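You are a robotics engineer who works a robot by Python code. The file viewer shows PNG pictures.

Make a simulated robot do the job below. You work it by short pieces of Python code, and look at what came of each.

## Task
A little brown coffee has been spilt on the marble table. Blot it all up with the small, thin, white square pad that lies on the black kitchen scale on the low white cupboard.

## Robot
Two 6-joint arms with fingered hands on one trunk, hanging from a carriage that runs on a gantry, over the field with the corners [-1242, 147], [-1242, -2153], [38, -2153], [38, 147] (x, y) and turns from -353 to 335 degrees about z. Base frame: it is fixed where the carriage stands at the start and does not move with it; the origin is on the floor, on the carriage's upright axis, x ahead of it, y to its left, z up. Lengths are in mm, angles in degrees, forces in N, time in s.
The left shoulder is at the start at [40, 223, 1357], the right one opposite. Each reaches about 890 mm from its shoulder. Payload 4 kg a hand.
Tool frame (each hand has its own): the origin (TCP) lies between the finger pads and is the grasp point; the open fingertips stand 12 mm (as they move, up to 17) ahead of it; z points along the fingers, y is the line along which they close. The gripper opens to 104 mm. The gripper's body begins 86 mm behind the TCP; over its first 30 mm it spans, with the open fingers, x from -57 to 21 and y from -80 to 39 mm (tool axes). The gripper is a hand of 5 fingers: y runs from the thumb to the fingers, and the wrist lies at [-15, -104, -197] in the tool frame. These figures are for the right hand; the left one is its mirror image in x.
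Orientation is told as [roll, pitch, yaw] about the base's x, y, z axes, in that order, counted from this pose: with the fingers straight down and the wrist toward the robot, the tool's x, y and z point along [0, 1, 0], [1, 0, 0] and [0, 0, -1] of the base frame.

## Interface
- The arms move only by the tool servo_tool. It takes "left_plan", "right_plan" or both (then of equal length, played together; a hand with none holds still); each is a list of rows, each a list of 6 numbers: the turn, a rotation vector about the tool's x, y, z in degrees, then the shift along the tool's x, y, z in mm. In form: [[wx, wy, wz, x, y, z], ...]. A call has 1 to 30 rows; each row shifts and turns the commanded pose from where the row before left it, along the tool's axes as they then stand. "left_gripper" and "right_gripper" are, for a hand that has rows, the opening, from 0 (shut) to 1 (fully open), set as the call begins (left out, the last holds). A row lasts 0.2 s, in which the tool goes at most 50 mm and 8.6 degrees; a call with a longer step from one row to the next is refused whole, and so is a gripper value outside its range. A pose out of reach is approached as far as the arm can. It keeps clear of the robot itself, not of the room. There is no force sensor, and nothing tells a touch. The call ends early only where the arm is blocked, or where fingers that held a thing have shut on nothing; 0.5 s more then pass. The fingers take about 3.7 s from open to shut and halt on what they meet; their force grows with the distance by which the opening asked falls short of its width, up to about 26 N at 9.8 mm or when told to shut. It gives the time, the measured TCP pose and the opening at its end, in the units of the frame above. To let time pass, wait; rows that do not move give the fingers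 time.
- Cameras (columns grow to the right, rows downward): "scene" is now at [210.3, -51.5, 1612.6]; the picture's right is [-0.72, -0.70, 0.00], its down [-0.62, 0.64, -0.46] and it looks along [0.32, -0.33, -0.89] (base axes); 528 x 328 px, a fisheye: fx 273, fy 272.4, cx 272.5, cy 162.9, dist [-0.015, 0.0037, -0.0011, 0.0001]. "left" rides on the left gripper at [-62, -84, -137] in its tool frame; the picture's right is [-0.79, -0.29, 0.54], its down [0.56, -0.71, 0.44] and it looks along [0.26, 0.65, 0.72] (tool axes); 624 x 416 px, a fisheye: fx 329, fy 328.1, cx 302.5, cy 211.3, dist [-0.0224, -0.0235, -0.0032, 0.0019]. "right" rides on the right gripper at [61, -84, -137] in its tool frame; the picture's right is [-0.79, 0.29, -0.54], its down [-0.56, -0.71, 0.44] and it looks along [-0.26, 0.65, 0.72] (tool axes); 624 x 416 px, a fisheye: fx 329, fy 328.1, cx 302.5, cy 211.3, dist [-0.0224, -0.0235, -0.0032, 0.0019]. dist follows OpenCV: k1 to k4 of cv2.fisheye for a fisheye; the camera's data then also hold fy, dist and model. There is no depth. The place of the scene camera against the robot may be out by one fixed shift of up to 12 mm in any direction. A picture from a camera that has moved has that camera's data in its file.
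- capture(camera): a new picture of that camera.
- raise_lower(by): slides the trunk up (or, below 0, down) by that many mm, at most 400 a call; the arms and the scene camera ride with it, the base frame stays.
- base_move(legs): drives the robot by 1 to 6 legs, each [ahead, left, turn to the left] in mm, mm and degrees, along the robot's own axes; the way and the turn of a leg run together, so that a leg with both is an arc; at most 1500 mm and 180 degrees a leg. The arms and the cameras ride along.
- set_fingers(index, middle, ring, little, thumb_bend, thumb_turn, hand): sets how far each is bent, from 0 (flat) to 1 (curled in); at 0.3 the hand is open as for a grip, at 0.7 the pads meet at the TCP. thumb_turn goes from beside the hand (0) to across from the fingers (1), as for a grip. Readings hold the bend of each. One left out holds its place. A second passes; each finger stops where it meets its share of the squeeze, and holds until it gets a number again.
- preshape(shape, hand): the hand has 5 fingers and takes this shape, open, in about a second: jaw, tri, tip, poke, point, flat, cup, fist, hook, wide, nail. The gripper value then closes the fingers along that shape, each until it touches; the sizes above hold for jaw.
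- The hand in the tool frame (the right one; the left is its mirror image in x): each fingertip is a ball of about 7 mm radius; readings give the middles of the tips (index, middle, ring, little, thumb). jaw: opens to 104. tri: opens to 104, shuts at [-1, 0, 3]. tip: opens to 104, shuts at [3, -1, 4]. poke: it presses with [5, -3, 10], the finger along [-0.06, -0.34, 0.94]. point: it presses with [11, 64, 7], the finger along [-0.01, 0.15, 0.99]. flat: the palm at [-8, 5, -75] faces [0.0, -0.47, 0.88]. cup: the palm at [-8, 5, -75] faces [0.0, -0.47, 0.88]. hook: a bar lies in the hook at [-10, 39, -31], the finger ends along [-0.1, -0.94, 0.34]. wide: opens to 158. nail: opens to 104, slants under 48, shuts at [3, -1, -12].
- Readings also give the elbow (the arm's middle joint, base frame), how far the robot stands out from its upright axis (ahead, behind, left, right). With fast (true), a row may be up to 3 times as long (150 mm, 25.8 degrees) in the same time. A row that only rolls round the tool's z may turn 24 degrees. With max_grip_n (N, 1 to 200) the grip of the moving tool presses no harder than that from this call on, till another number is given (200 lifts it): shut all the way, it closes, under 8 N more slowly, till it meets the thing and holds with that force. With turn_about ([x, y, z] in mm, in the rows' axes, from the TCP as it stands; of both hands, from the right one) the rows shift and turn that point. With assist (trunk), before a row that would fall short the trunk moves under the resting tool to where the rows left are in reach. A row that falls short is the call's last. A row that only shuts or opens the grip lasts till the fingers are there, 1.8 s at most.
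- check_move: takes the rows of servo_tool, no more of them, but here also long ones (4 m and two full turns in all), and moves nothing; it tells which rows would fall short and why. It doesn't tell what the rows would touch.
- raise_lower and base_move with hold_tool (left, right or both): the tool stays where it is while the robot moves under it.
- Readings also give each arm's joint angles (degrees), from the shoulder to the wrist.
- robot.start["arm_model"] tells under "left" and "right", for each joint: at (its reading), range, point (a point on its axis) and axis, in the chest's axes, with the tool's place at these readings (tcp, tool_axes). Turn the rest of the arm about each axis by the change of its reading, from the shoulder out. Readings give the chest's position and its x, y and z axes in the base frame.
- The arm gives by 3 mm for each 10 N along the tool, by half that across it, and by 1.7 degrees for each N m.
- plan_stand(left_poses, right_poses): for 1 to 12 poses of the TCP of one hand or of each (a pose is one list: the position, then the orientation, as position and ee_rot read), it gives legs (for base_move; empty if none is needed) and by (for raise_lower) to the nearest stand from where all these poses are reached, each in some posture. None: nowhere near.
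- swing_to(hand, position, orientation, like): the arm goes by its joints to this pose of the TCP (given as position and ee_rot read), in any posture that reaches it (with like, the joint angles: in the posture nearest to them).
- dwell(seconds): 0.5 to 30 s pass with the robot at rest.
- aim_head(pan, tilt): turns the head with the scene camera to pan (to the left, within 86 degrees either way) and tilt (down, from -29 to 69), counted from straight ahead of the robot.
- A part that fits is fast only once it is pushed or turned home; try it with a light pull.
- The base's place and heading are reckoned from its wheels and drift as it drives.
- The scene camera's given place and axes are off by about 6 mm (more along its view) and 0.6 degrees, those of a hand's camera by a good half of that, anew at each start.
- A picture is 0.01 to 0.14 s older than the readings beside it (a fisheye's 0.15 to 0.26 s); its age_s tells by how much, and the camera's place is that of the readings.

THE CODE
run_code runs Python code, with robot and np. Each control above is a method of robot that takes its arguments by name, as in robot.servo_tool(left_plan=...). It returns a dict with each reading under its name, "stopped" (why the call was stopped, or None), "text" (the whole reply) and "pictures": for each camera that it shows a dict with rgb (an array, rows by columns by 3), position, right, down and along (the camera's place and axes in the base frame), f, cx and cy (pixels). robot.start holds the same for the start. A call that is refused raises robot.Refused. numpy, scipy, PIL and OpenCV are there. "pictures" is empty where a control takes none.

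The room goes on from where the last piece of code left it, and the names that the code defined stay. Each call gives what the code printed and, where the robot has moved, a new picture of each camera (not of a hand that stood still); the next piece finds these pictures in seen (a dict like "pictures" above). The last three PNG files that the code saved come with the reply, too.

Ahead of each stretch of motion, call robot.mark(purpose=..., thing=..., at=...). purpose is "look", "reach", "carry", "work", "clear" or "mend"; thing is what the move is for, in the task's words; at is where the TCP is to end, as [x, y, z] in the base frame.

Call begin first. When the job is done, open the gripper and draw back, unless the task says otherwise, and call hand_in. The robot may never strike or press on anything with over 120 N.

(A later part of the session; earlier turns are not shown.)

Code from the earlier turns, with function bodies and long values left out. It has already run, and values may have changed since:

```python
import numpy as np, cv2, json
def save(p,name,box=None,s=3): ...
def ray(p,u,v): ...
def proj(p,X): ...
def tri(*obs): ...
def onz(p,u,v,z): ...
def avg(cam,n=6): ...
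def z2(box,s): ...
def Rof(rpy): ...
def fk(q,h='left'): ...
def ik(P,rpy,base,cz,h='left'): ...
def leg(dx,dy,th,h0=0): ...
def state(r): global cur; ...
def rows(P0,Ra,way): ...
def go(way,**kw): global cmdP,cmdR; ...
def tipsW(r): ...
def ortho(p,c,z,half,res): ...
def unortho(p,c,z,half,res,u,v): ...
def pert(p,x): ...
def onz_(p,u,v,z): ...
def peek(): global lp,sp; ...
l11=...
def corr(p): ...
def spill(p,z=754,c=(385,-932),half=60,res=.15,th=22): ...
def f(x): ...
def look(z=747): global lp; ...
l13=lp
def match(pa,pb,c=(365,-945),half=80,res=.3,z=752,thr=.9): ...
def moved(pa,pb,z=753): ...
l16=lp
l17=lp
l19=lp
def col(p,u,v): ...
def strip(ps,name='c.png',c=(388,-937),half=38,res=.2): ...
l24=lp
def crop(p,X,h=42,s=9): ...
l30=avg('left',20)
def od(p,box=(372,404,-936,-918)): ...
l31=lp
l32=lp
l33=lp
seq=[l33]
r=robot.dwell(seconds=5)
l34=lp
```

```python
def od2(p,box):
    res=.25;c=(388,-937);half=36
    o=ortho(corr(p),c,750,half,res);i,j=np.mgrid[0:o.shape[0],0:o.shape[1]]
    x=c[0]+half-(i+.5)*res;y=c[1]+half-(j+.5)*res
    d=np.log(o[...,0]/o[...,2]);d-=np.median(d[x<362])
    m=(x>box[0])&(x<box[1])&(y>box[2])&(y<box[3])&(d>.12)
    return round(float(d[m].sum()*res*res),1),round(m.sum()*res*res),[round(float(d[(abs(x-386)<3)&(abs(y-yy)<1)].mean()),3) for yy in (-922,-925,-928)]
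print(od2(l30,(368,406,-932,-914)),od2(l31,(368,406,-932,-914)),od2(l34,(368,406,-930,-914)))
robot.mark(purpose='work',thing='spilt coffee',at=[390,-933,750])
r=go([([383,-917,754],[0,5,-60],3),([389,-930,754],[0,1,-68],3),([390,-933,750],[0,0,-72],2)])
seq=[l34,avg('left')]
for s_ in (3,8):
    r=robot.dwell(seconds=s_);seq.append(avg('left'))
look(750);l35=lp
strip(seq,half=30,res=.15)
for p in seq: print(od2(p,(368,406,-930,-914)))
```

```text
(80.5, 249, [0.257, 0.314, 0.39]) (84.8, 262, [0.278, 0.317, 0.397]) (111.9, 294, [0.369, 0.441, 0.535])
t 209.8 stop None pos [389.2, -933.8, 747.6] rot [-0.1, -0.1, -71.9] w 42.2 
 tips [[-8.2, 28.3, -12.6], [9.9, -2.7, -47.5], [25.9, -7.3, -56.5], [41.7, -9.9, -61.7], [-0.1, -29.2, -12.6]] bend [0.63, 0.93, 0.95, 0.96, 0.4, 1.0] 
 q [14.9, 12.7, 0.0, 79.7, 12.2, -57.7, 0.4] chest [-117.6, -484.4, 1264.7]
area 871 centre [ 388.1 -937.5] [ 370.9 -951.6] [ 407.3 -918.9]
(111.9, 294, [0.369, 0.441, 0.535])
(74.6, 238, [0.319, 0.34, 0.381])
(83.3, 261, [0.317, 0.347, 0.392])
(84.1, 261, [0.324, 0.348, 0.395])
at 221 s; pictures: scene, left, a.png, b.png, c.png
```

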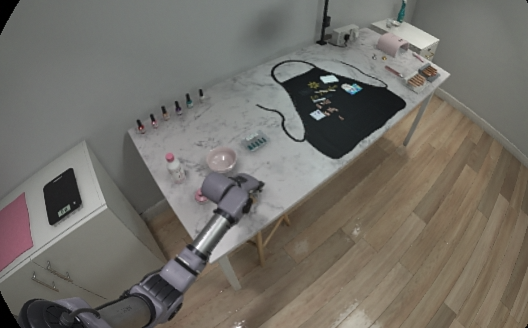

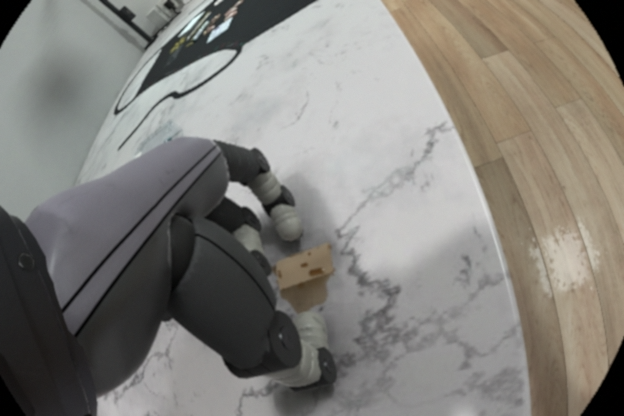

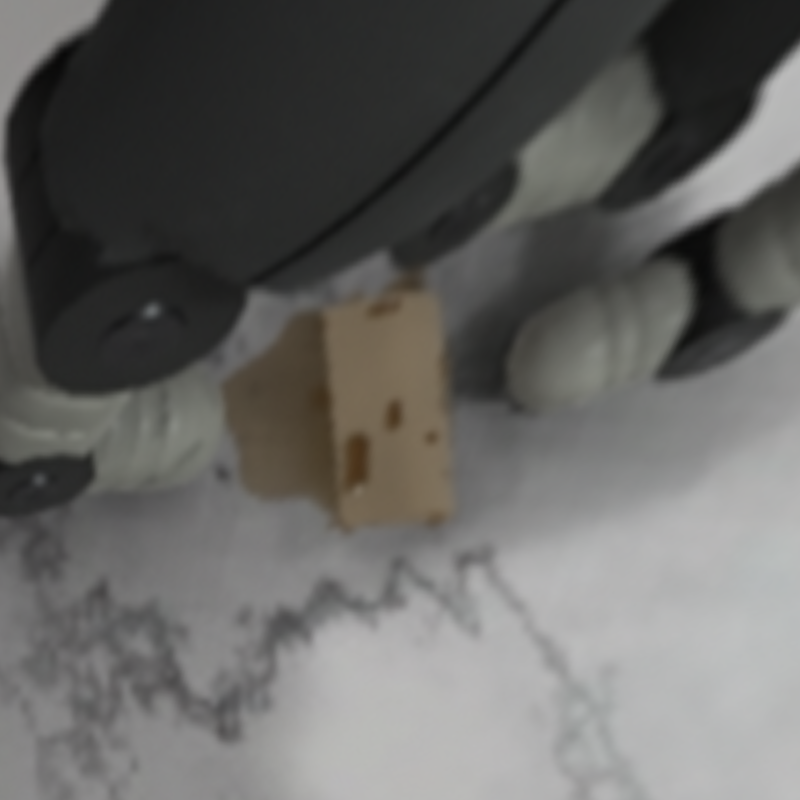

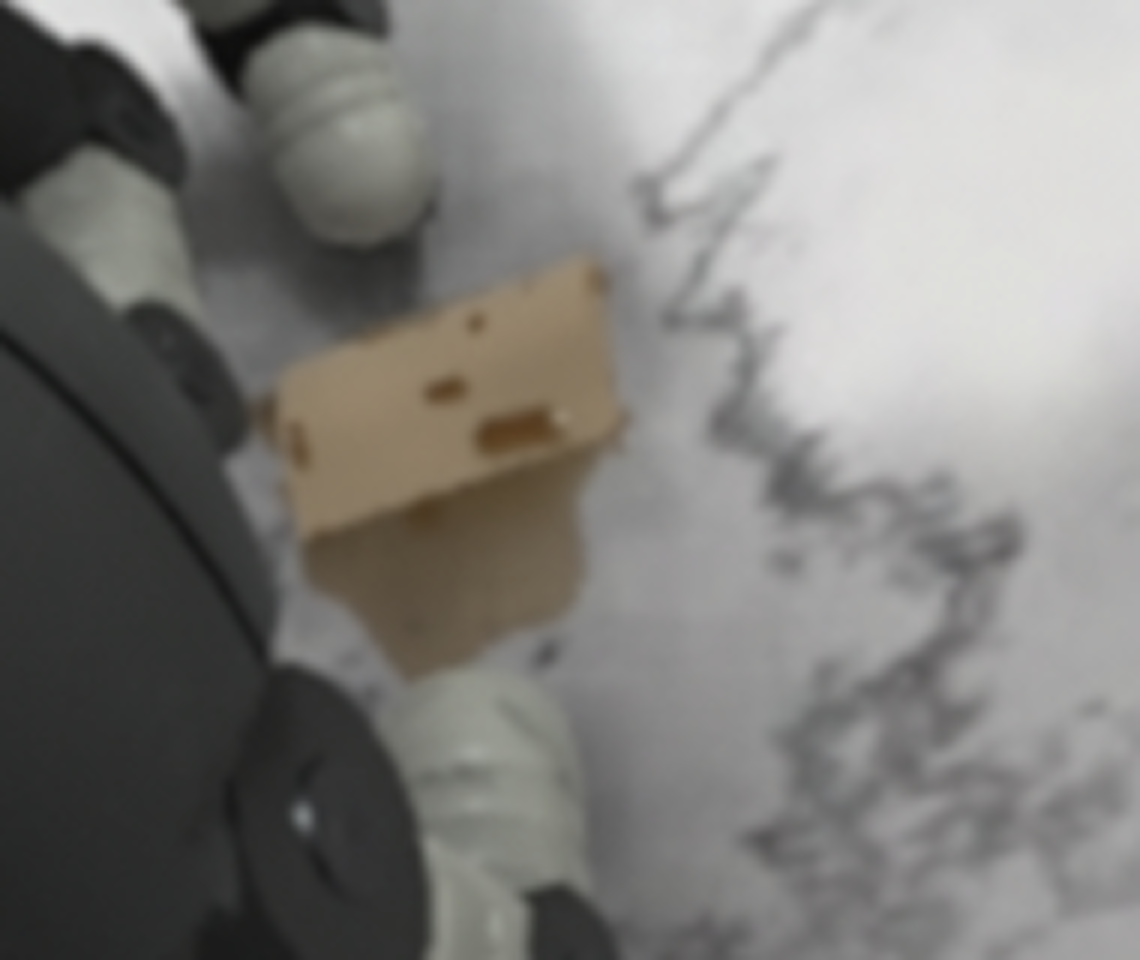

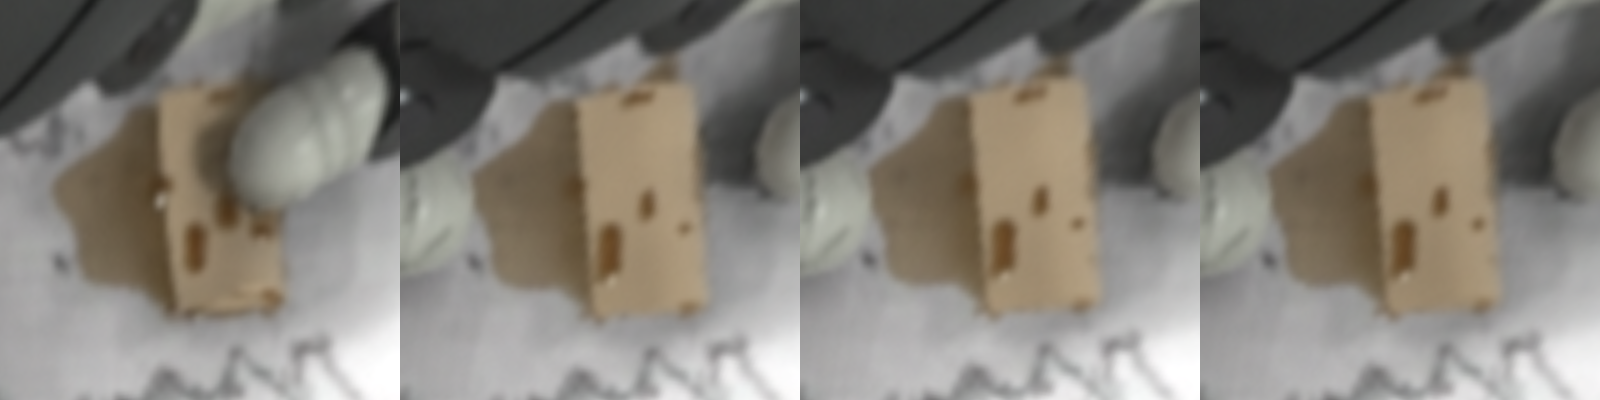

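```python
robot.mark(purpose='reach',thing='white square pad',at=[392,-941.5,744.6])
r=go([([392,-941.5,749],[0,0,-77],2),([392,-941.5,744.6],[0,-0.5,-77],2)])
l36=avg('left')
r=go([([392,-941.5,744.4],[0,-0.5,-77],8)],left_gripper=0.0,max_grip_n=2)
look(750);l37=lp
strip([l36,l37],half=45,res=.13)
```

```text
t 221.8 stop None pos [393.3, -942.2, 745.0] rot [0.2, -0.6, -76.6] w 42.5 
 tips [[-8.2, 28.3, -12.6], [9.9, -2.7, -47.5], [25.9, -7.3, -56.5], [41.7, -9.9, -61.7], [-0.5, -30.0, -13.1]] bend [0.63, 0.93, 0.95, 0.96, 0.4, 1.0] 
 q [16.6, 13.3, 0.0, 77.2, 16.3, -56.7, -6.2] chest [-117.3, -484.6, 1264.8]
t 225.5 stop None pos [392.9, -942.5, 744.7] rot [0.2, -0.6, -76.6] w 0.9 
 tips [[-6.2, 3.3, -12.0], [9.6, -2.9, -51.5], [26.1, -7.0, -59.6], [41.7, -8.8, -65.6], [0.0, -13.4, -13.0]] bend [0.76, 0.95, 0.97, 0.98, 0.5, 1.0] 
 q [16.6, 13.3, 0.0, 77.1, 16.3, -56.6, -6.2] chest [-117.4, -484.7, 1264.7]
area 289 centre [ 384.4 -941.9] [ 370.  -950.7] [ 409.7 -923.4]
at 226 s; pictures: scene, left, a.png, b.png, c.png
```

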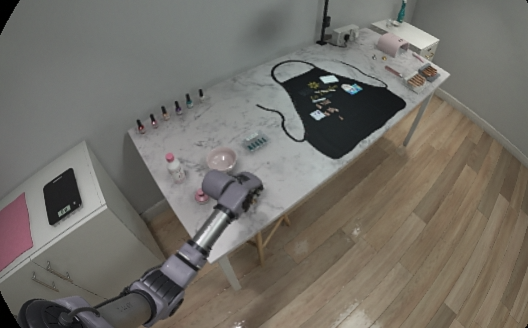

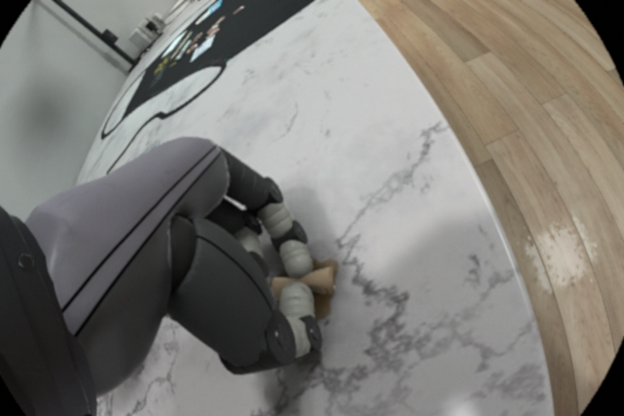

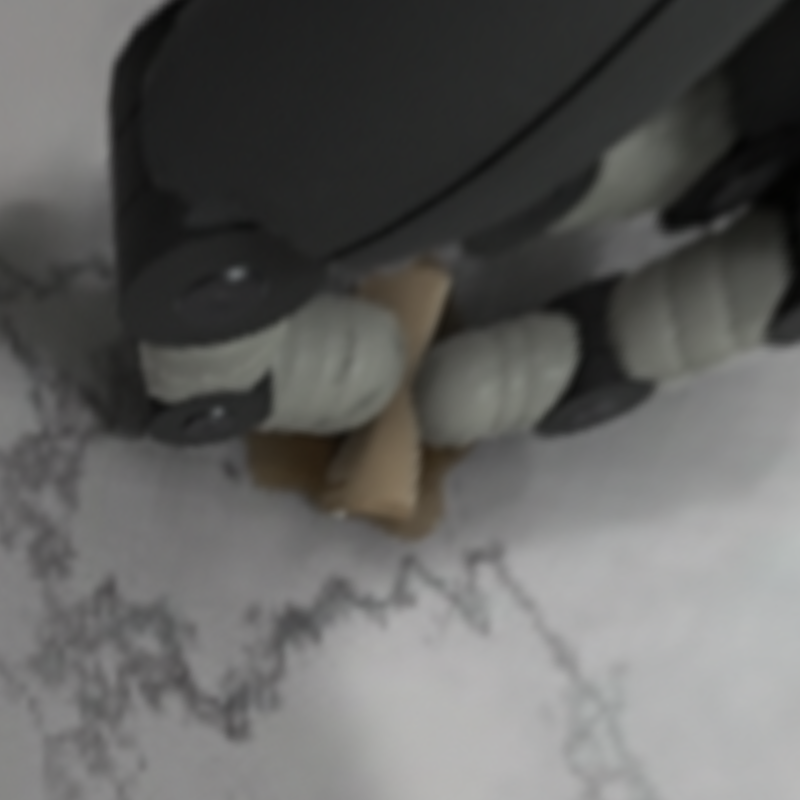

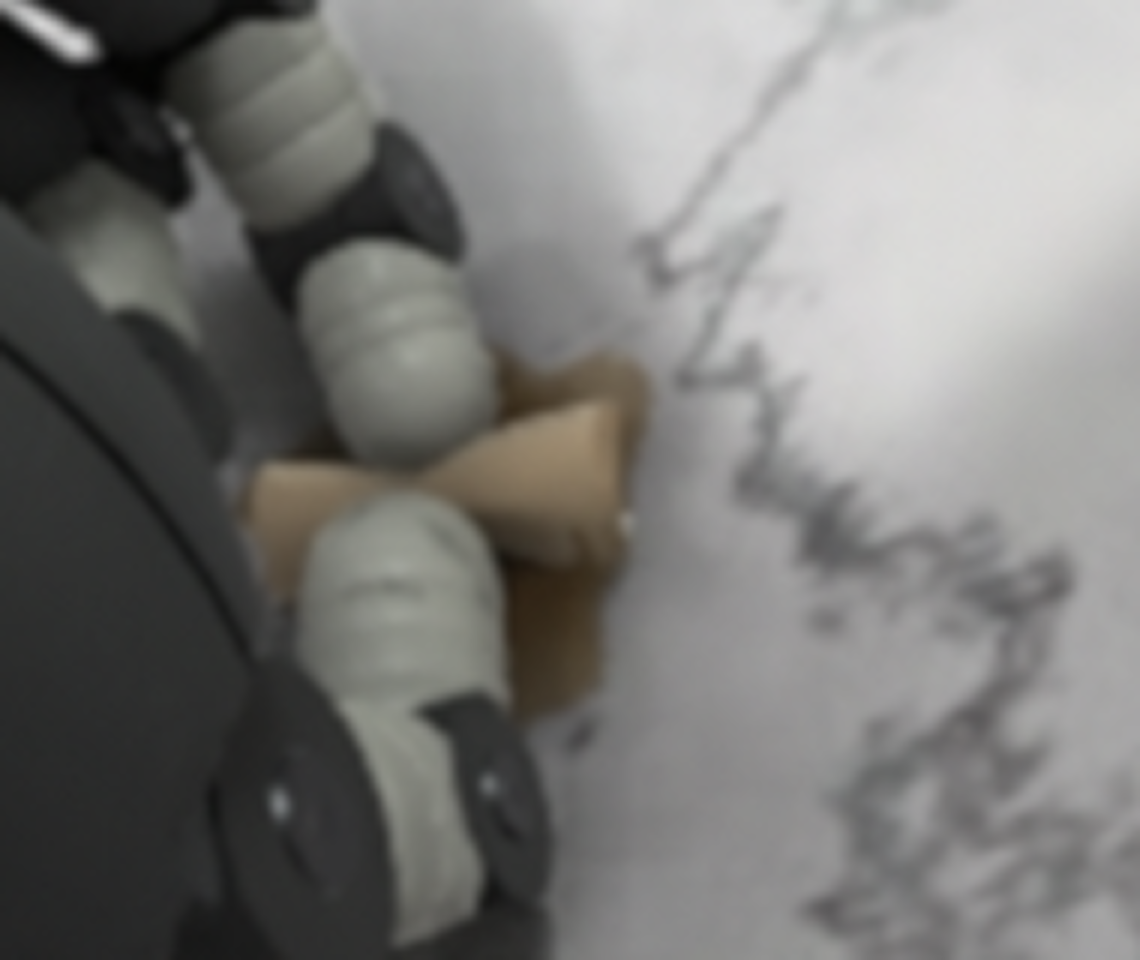

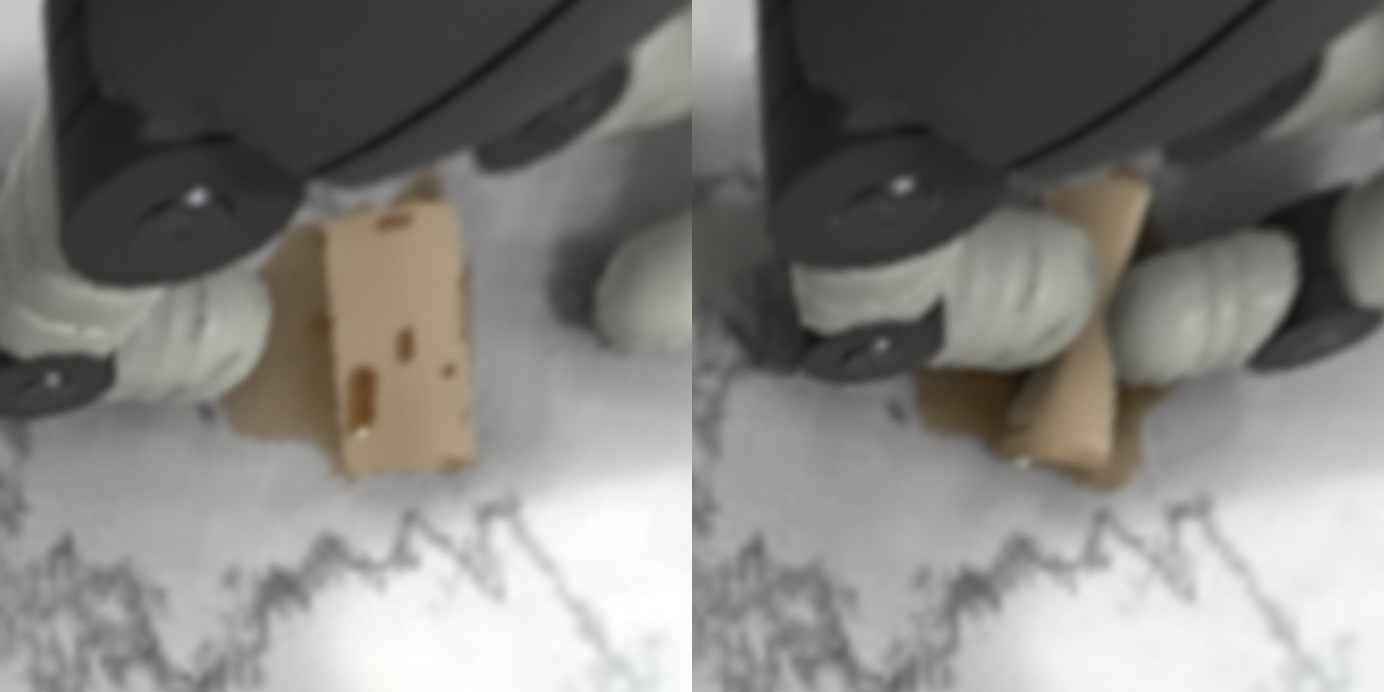

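```python
robot.mark(purpose='carry',thing='white square pad',at=[400,-941.5,790])
r=go([([392,-941.5,766],[0,0,-77],4),([400,-941.5,790],[0,0,-77],3)])
look(750);l38=lp
print(od2(l38,(363,424,-972,-905)),od2(l11,(363,424,-972,-905)))
strip([l11,l38],half=45,res=.13)
```

```text
t 227.4 stop None pos [398.7, -940.7, 789.2] rot [0.0, 0.0, -76.8] w 0.0 
 tips [[-6.0, 1.4, -12.7], [9.6, -2.9, -51.5], [26.1, -7.0, -59.6], [41.7, -8.8, -65.6], [0.1, -11.6, -13.0]] bend [0.77, 0.96, 0.97, 0.98, 0.5, 1.0] 
 q [17.2, 15.6, 0.0, 83.7, 17.8, -64.2, -4.2] chest [-117.5, -484.4, 1264.6]
area 1232 centre [ 394.4 -941.4] [ 370.  -974.5] [ 444.7 -917.7]
(549.5, 1348, [0.437, 0.482, 0.489]) (1459.8, 1428, [0.685, 1.273, 1.35])
at 227 s; pictures: scene, left, a.png, b.png, c.png
```

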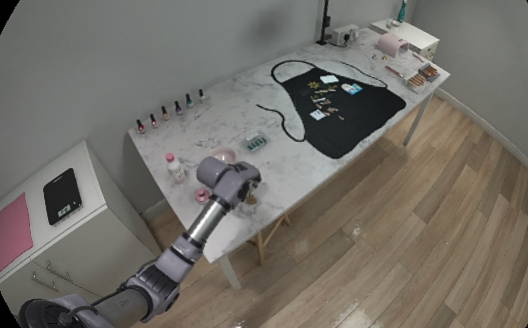

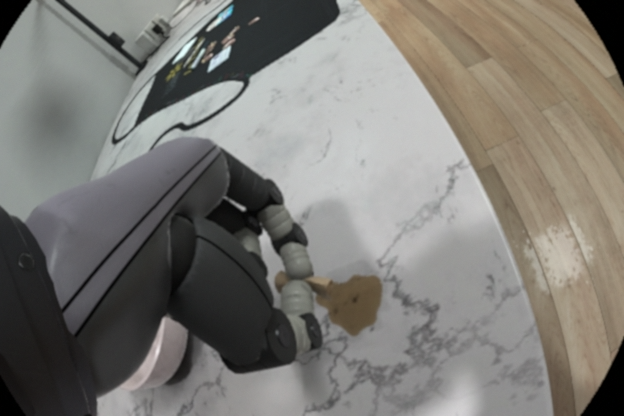

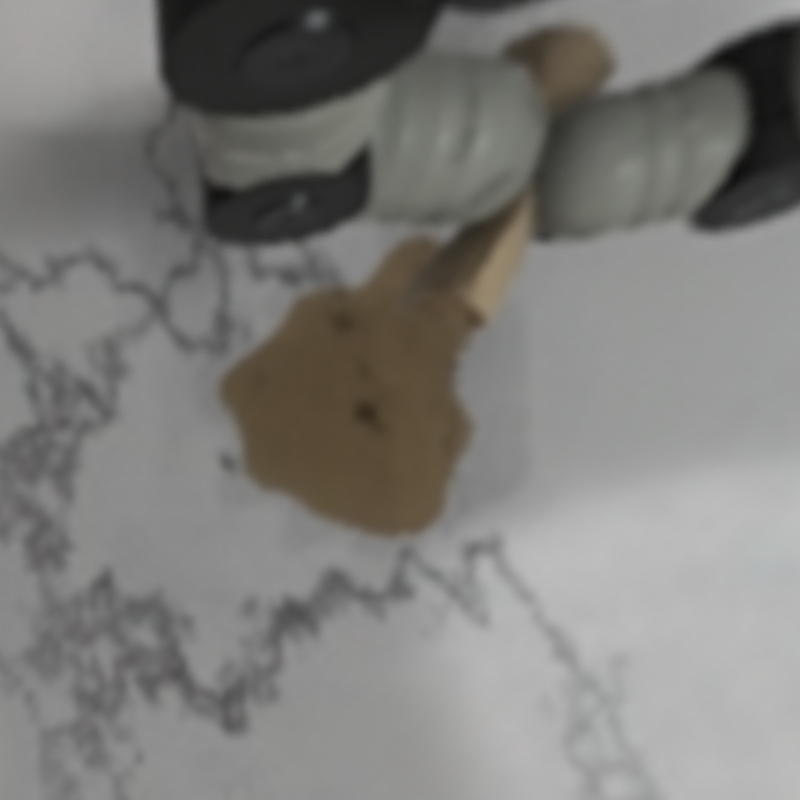

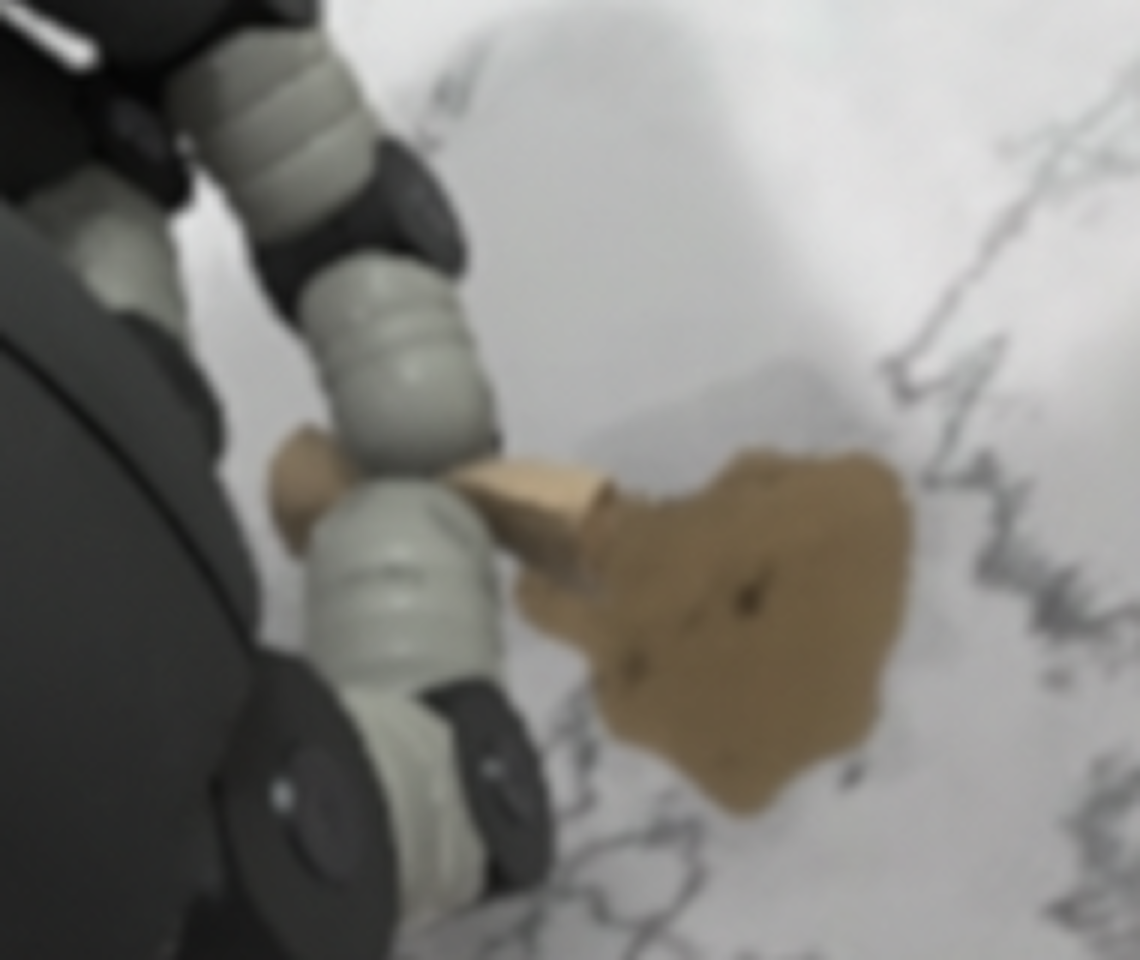

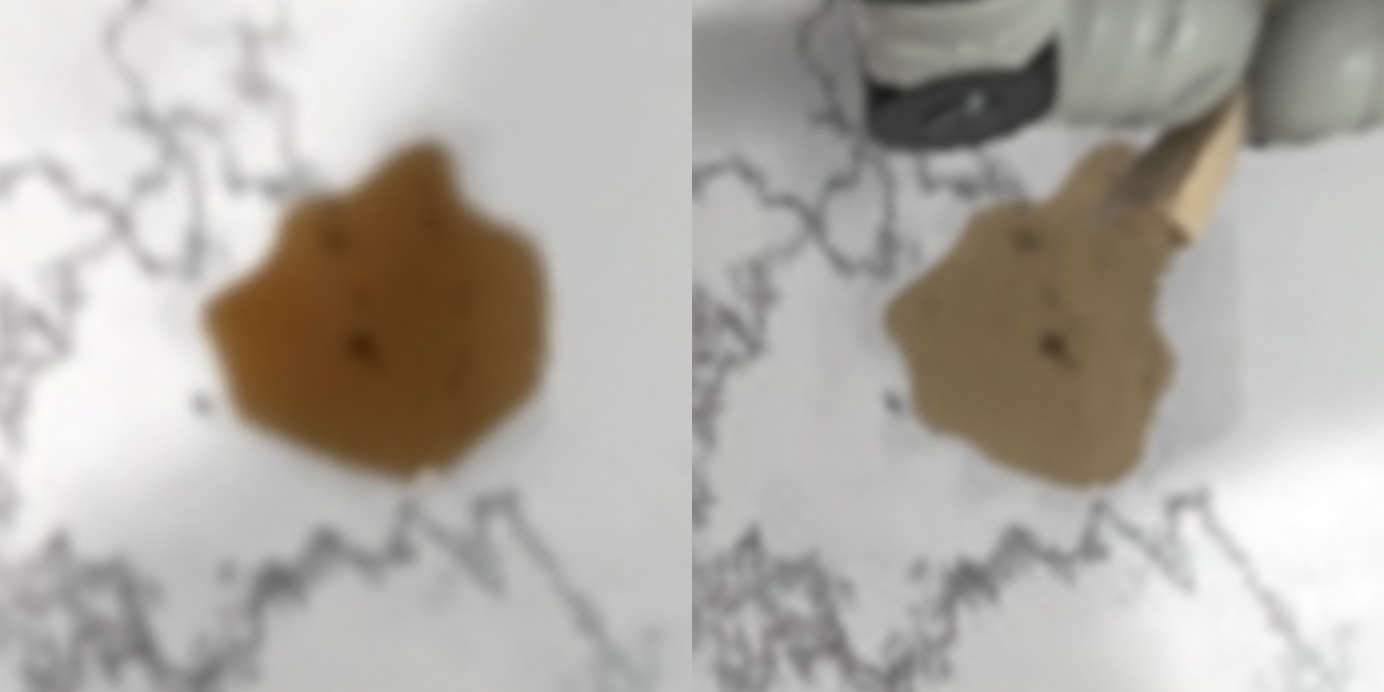

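```python
def dd(p,pts):
    out=[]
    ref=col(p,*proj(corr(p),[385,-975,750]).round().astype(int));ref2=col(p,*proj(corr(p),[366,-930,750]).round().astype(int))
    for q in pts:
        c_=col(p,*proj(corr(p),[*q,750]).round().astype(int));out.append(round(float(np.log(c_[0]/c_[2])-np.log(ref2[0]/ref2[2])),3))
    return out
print('l13',dd(l13,[(375,-943)]),'l16',dd(l16,[(375,-943)]),'l17',dd(l17,[(375,-943)]),'l19',dd(l19,[(374,-943)]),'l38',dd(l38,[(375,-943),(380,-927)]),'l37',dd(l37,[(380,-927)]),'l36',dd(l36,[(380,-927)]),'l24',dd(l24,[(380,-947),(392,-943),(405,-947)]))
robot.mark(purpose='work',thing='spilt coffee',at=[400,-938,745])
r=go([([400,-938,755],[0,0,-77],3),([400,-938,745],[0,0,-77],3),([400,-938,745],[0,0,-77],12)])
l39=avg('left');P_=[(375,-943),(380,-927)];print(dd(l39,P_))
r=go([([400,-938,745],[0,0,-77],20)],left_gripper=0.0,max_grip_n=15)
look(750);l40=lp;print(dd(l40,P_))
strip([l39,l40],half=45,res=.13)
```

```text
l13 [1.141] l16 [0.642] l17 [0.53] l19 [0.481] l38 [0.462, 0.458] l37 [0.572] l36 [0.313] l24 [0.418, 0.662, 0.448]
t 231.1 stop None pos [399.5, -939.6, 745.5] rot [0.0, -0.1, -76.8] w 0.0 
 tips [[-6.6, 1.4, -12.3], [9.6, -2.9, -51.5], [26.1, -7.0, -59.6], [41.7, -8.8, -65.6], [0.2, -12.0, -14.5]] bend [0.77, 0.96, 0.97, 0.98, 0.5, 1.0] 
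 q [16.9, 14.4, 0.0, 76.5, 17.8, -56.9, -6.5] chest [-117.4, -484.5, 1264.7]
[0.422, 0.39]
t 235.2 stop None pos [399.6, -939.8, 745.2] rot [-0.1, -0.1, -76.6] w 0.0 
 tips [[-6.6, 1.4, -12.3], [9.6, -1.9, -58.9], [27.1, -5.2, -64.9], [42.8, -6.9, -70.2], [-0.4, -10.2, -14.1]] bend [0.77, 1.0, 1.0, 1.0, 0.51, 1.0] 
 q [16.9, 14.3, 0.0, 76.4, 17.8, -56.8, -6.5] chest [-117.4, -484.6, 1264.7]
area 506 centre [ 380.3 -939.7] [ 368.3 -954.3] [ 392.  -922.3]
[0.411, 0.43]
at 235 s; pictures: scene, left, a.png, b.png, c.png
```

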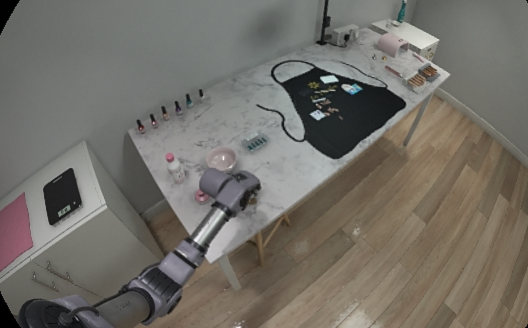

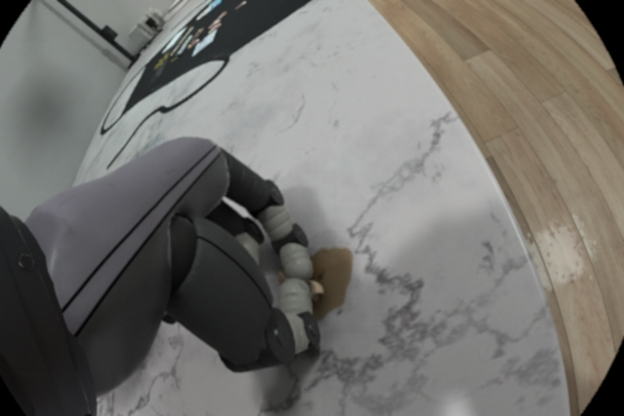

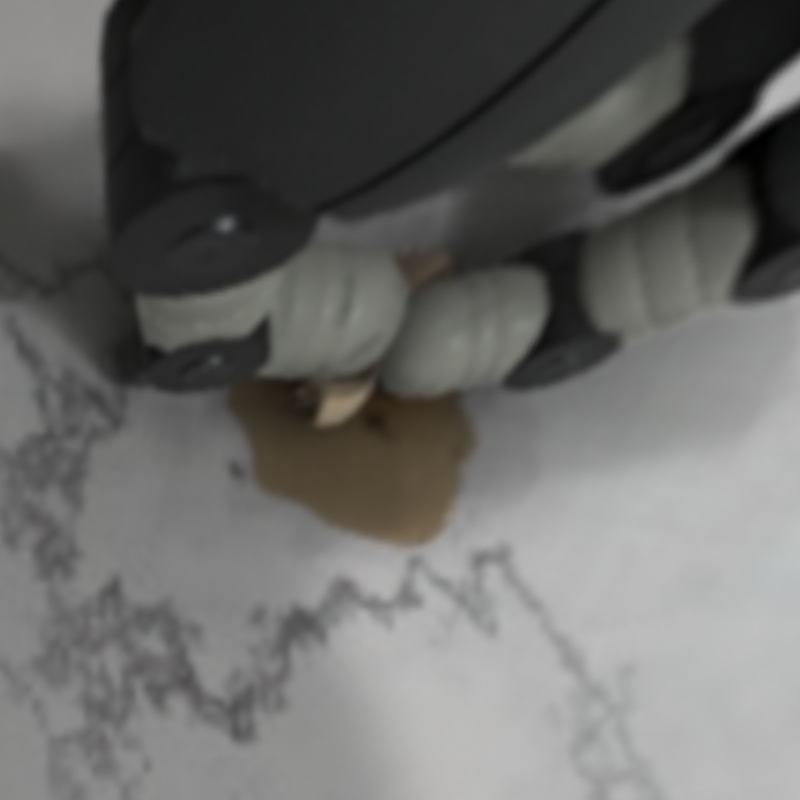

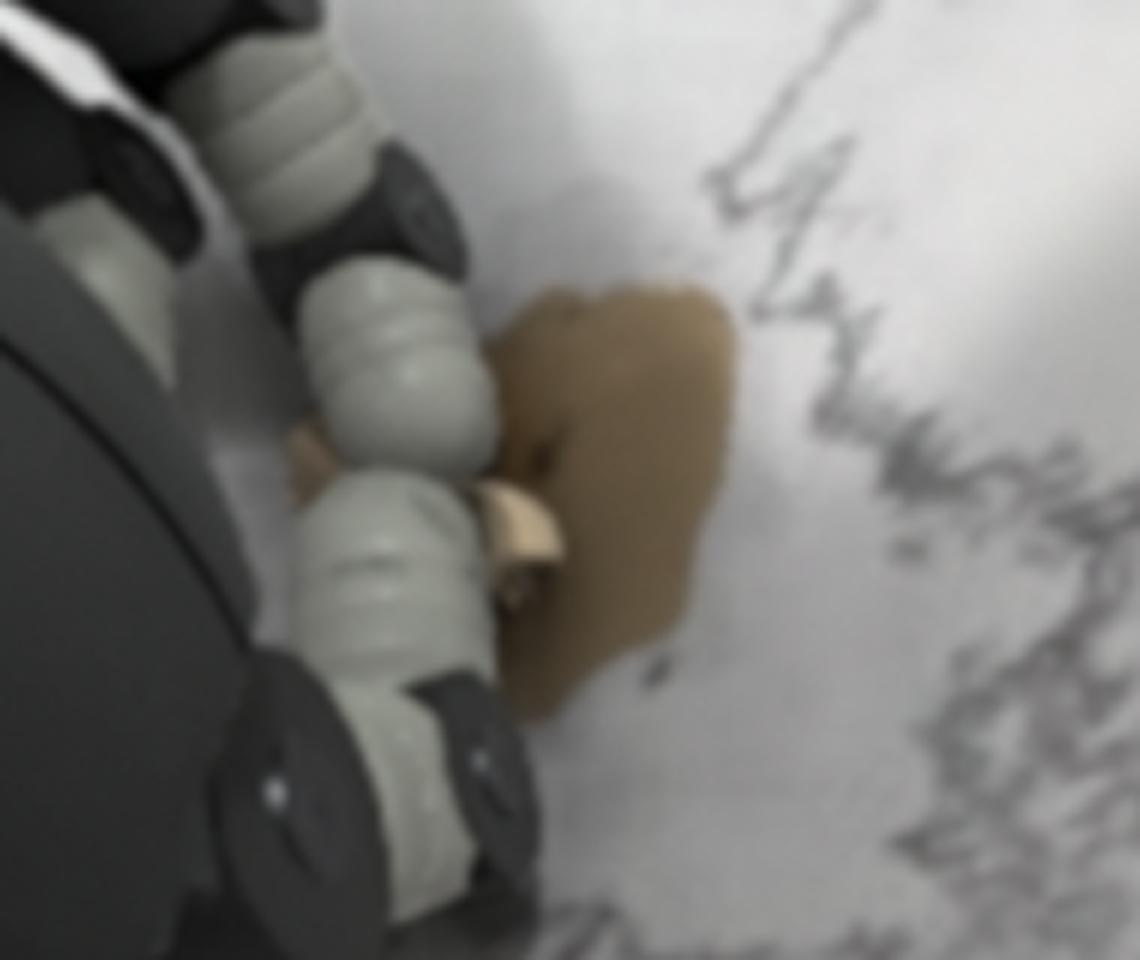

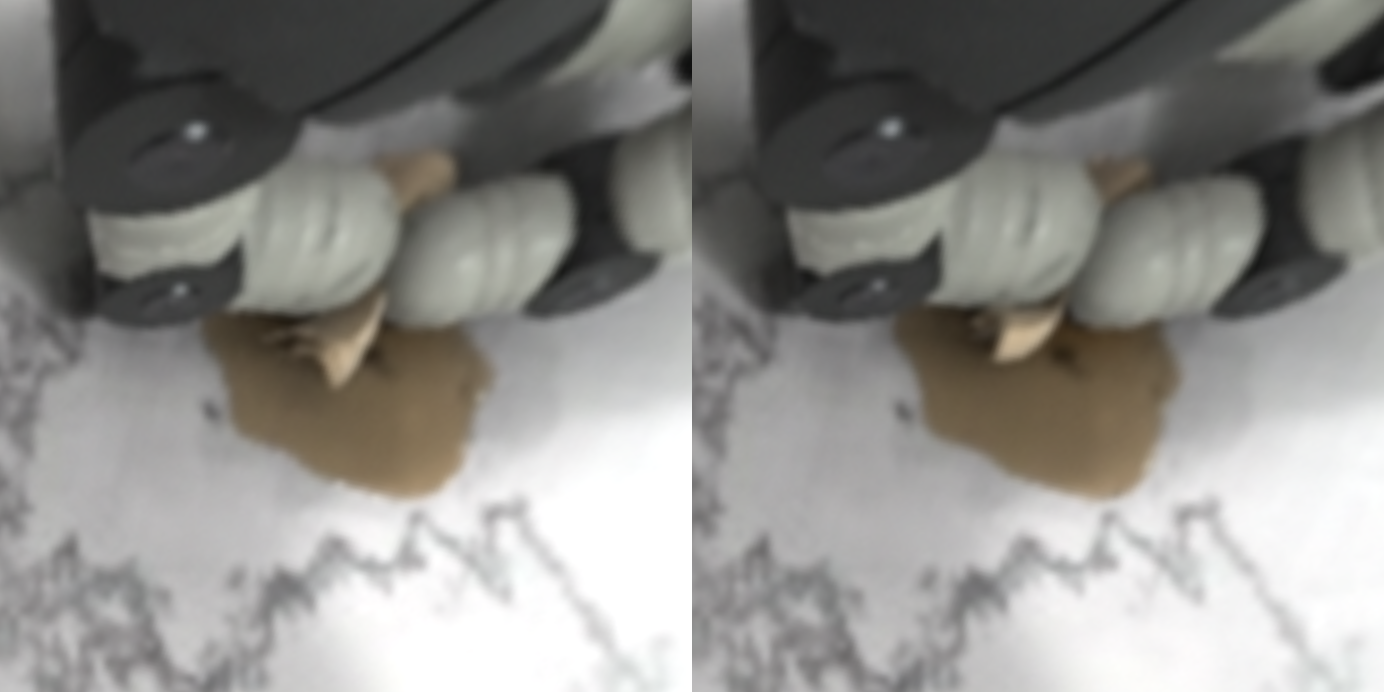

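```python
r=go([([400,-938,745],[0,0,-77],10)],left_gripper=0.0,max_grip_n=4)
seq=[l40,avg('left')]
for s_ in (6,10):
    r=robot.dwell(seconds=s_);seq.append(avg('left'))
look(750);l41=lp
for p in seq: print(dd(p,P_),od2(p,(365,384,-960,-914))[:2])
strip(seq,half=36,res=.18)
```

```text
t 237.3 stop None pos [399.7, -939.9, 745.5] rot [0.0, -0.2, -76.6] w 0.0 
 tips [[-6.6, 1.4, -12.3], [9.7, -2.8, -55.5], [26.5, -5.6, -62.9], [43.0, -7.3, -69.2], [-0.4, -10.2, -14.1]] bend [0.77, 0.99, 1.0, 1.0, 0.51, 1.0] 
 q [16.9, 14.4, 0.0, 76.5, 17.8, -56.8, -6.5] chest [-117.4, -484.6, 1264.7]
area 524 centre [ 380.8 -939.5] [ 368.5 -953.5] [ 411.5 -922. ]
[0.411, 0.43] (155.1, 400)
[0.401, 0.424] (152.9, 396)
[0.403, 0.423] (151.5, 395)
[0.409, 0.429] (152.5, 396)
at 253 s; pictures: scene, a.png, b.png, c.png
```

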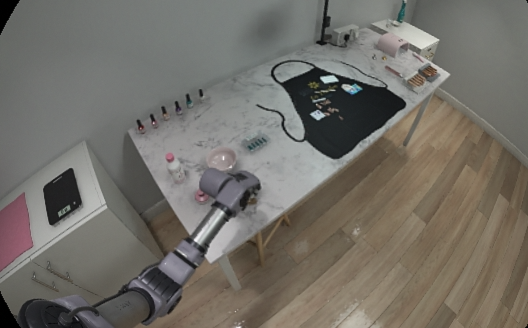

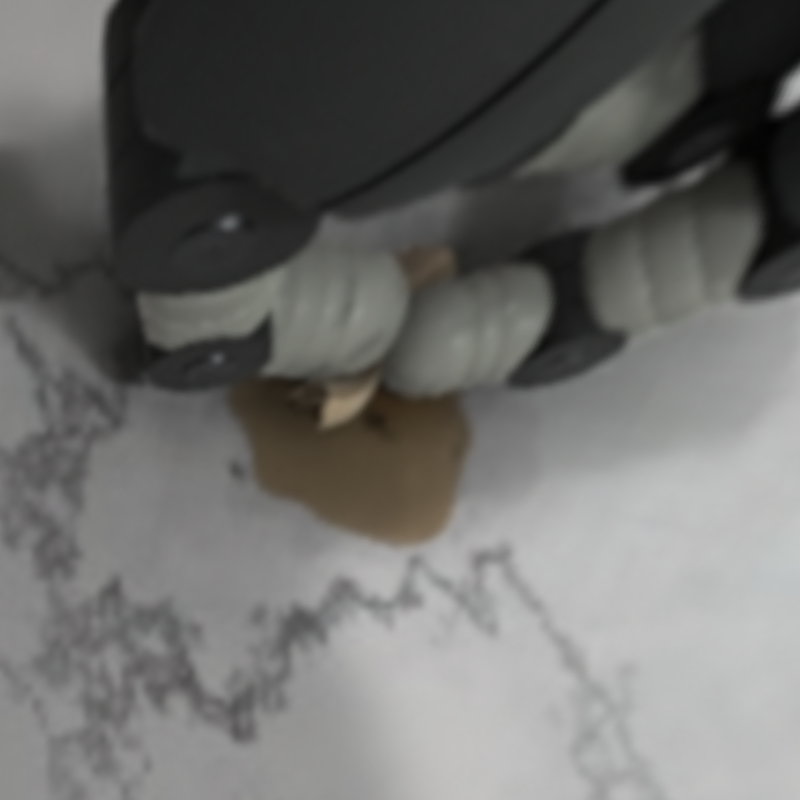

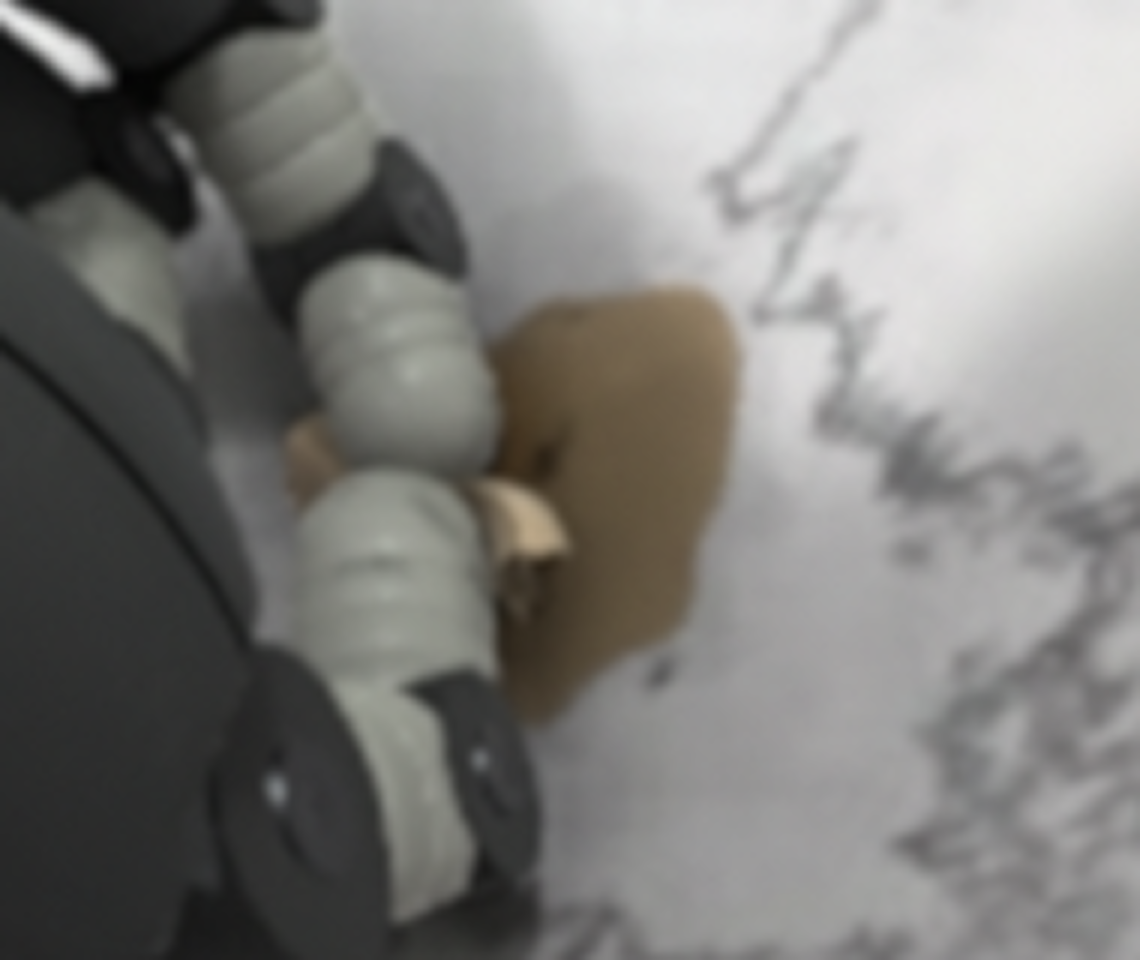

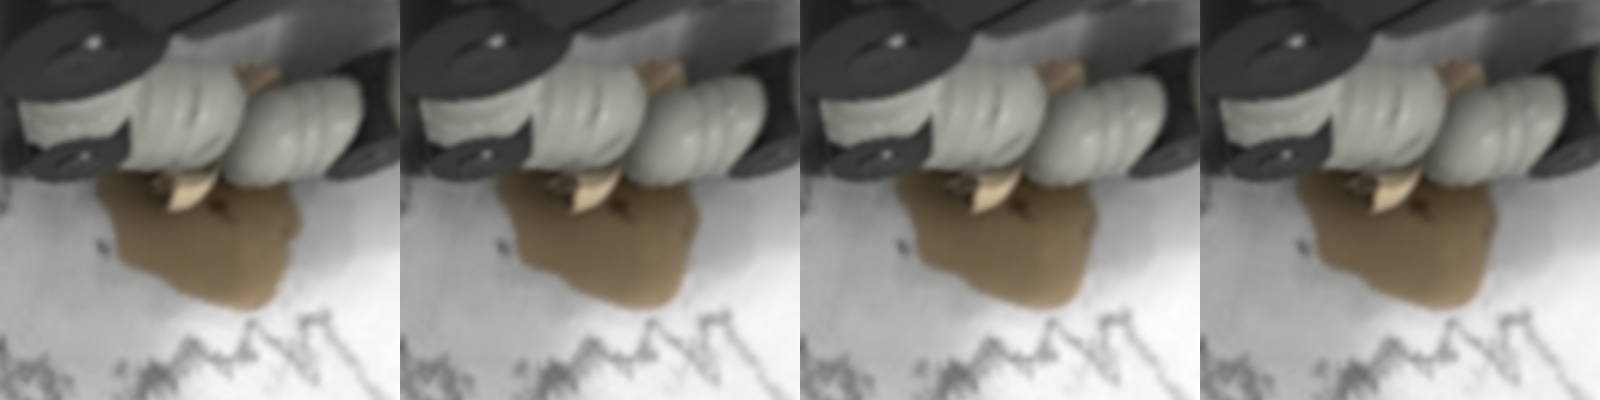

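```python
robot.mark(purpose='work',thing='spilt coffee',at=[400,-938,749])
r=go([([400,-938,746.5],[0,0,-77],3),([400,-938,749],[0,0,-77],8)],left_gripper=0.42)
seq=[l41,avg('left')]
for s_ in (4,10):
    r=robot.dwell(seconds=s_);seq.append(avg('left'))
look(750);l42=lp
for p in seq: print(dd(p,P_),od2(p,(365,384,-960,-914))[:2])
strip(seq,half=36,res=.18)
```

```text
t 256.5 stop None pos [398.9, -937.7, 748.6] rot [-0.1, 0.0, -76.7] w 41.8 
 tips [[-8.8, 28.2, -12.3], [9.7, -4.1, -47.1], [25.8, -7.5, -56.7], [41.3, -10.6, -61.3], [-1.1, -30.1, -13.1]] bend [0.62, 0.93, 0.95, 0.96, 0.41, 1.0] 
 q [16.8, 14.5, 0.0, 77.3, 17.9, -57.6, -6.3] chest [-117.5, -484.5, 1264.7]
area 791 centre [ 389.5 -939.2] [ 368.3 -951. ] [ 414.7 -918.4]
[0.402, 0.423] (150.8, 395)
[0.367, 0.334] (129.1, 388)
[0.362, 0.343] (129.3, 391)
[0.364, 0.342] (129.8, 392)
at 271 s; pictures: scene, left, a.png, b.png, c.png
```

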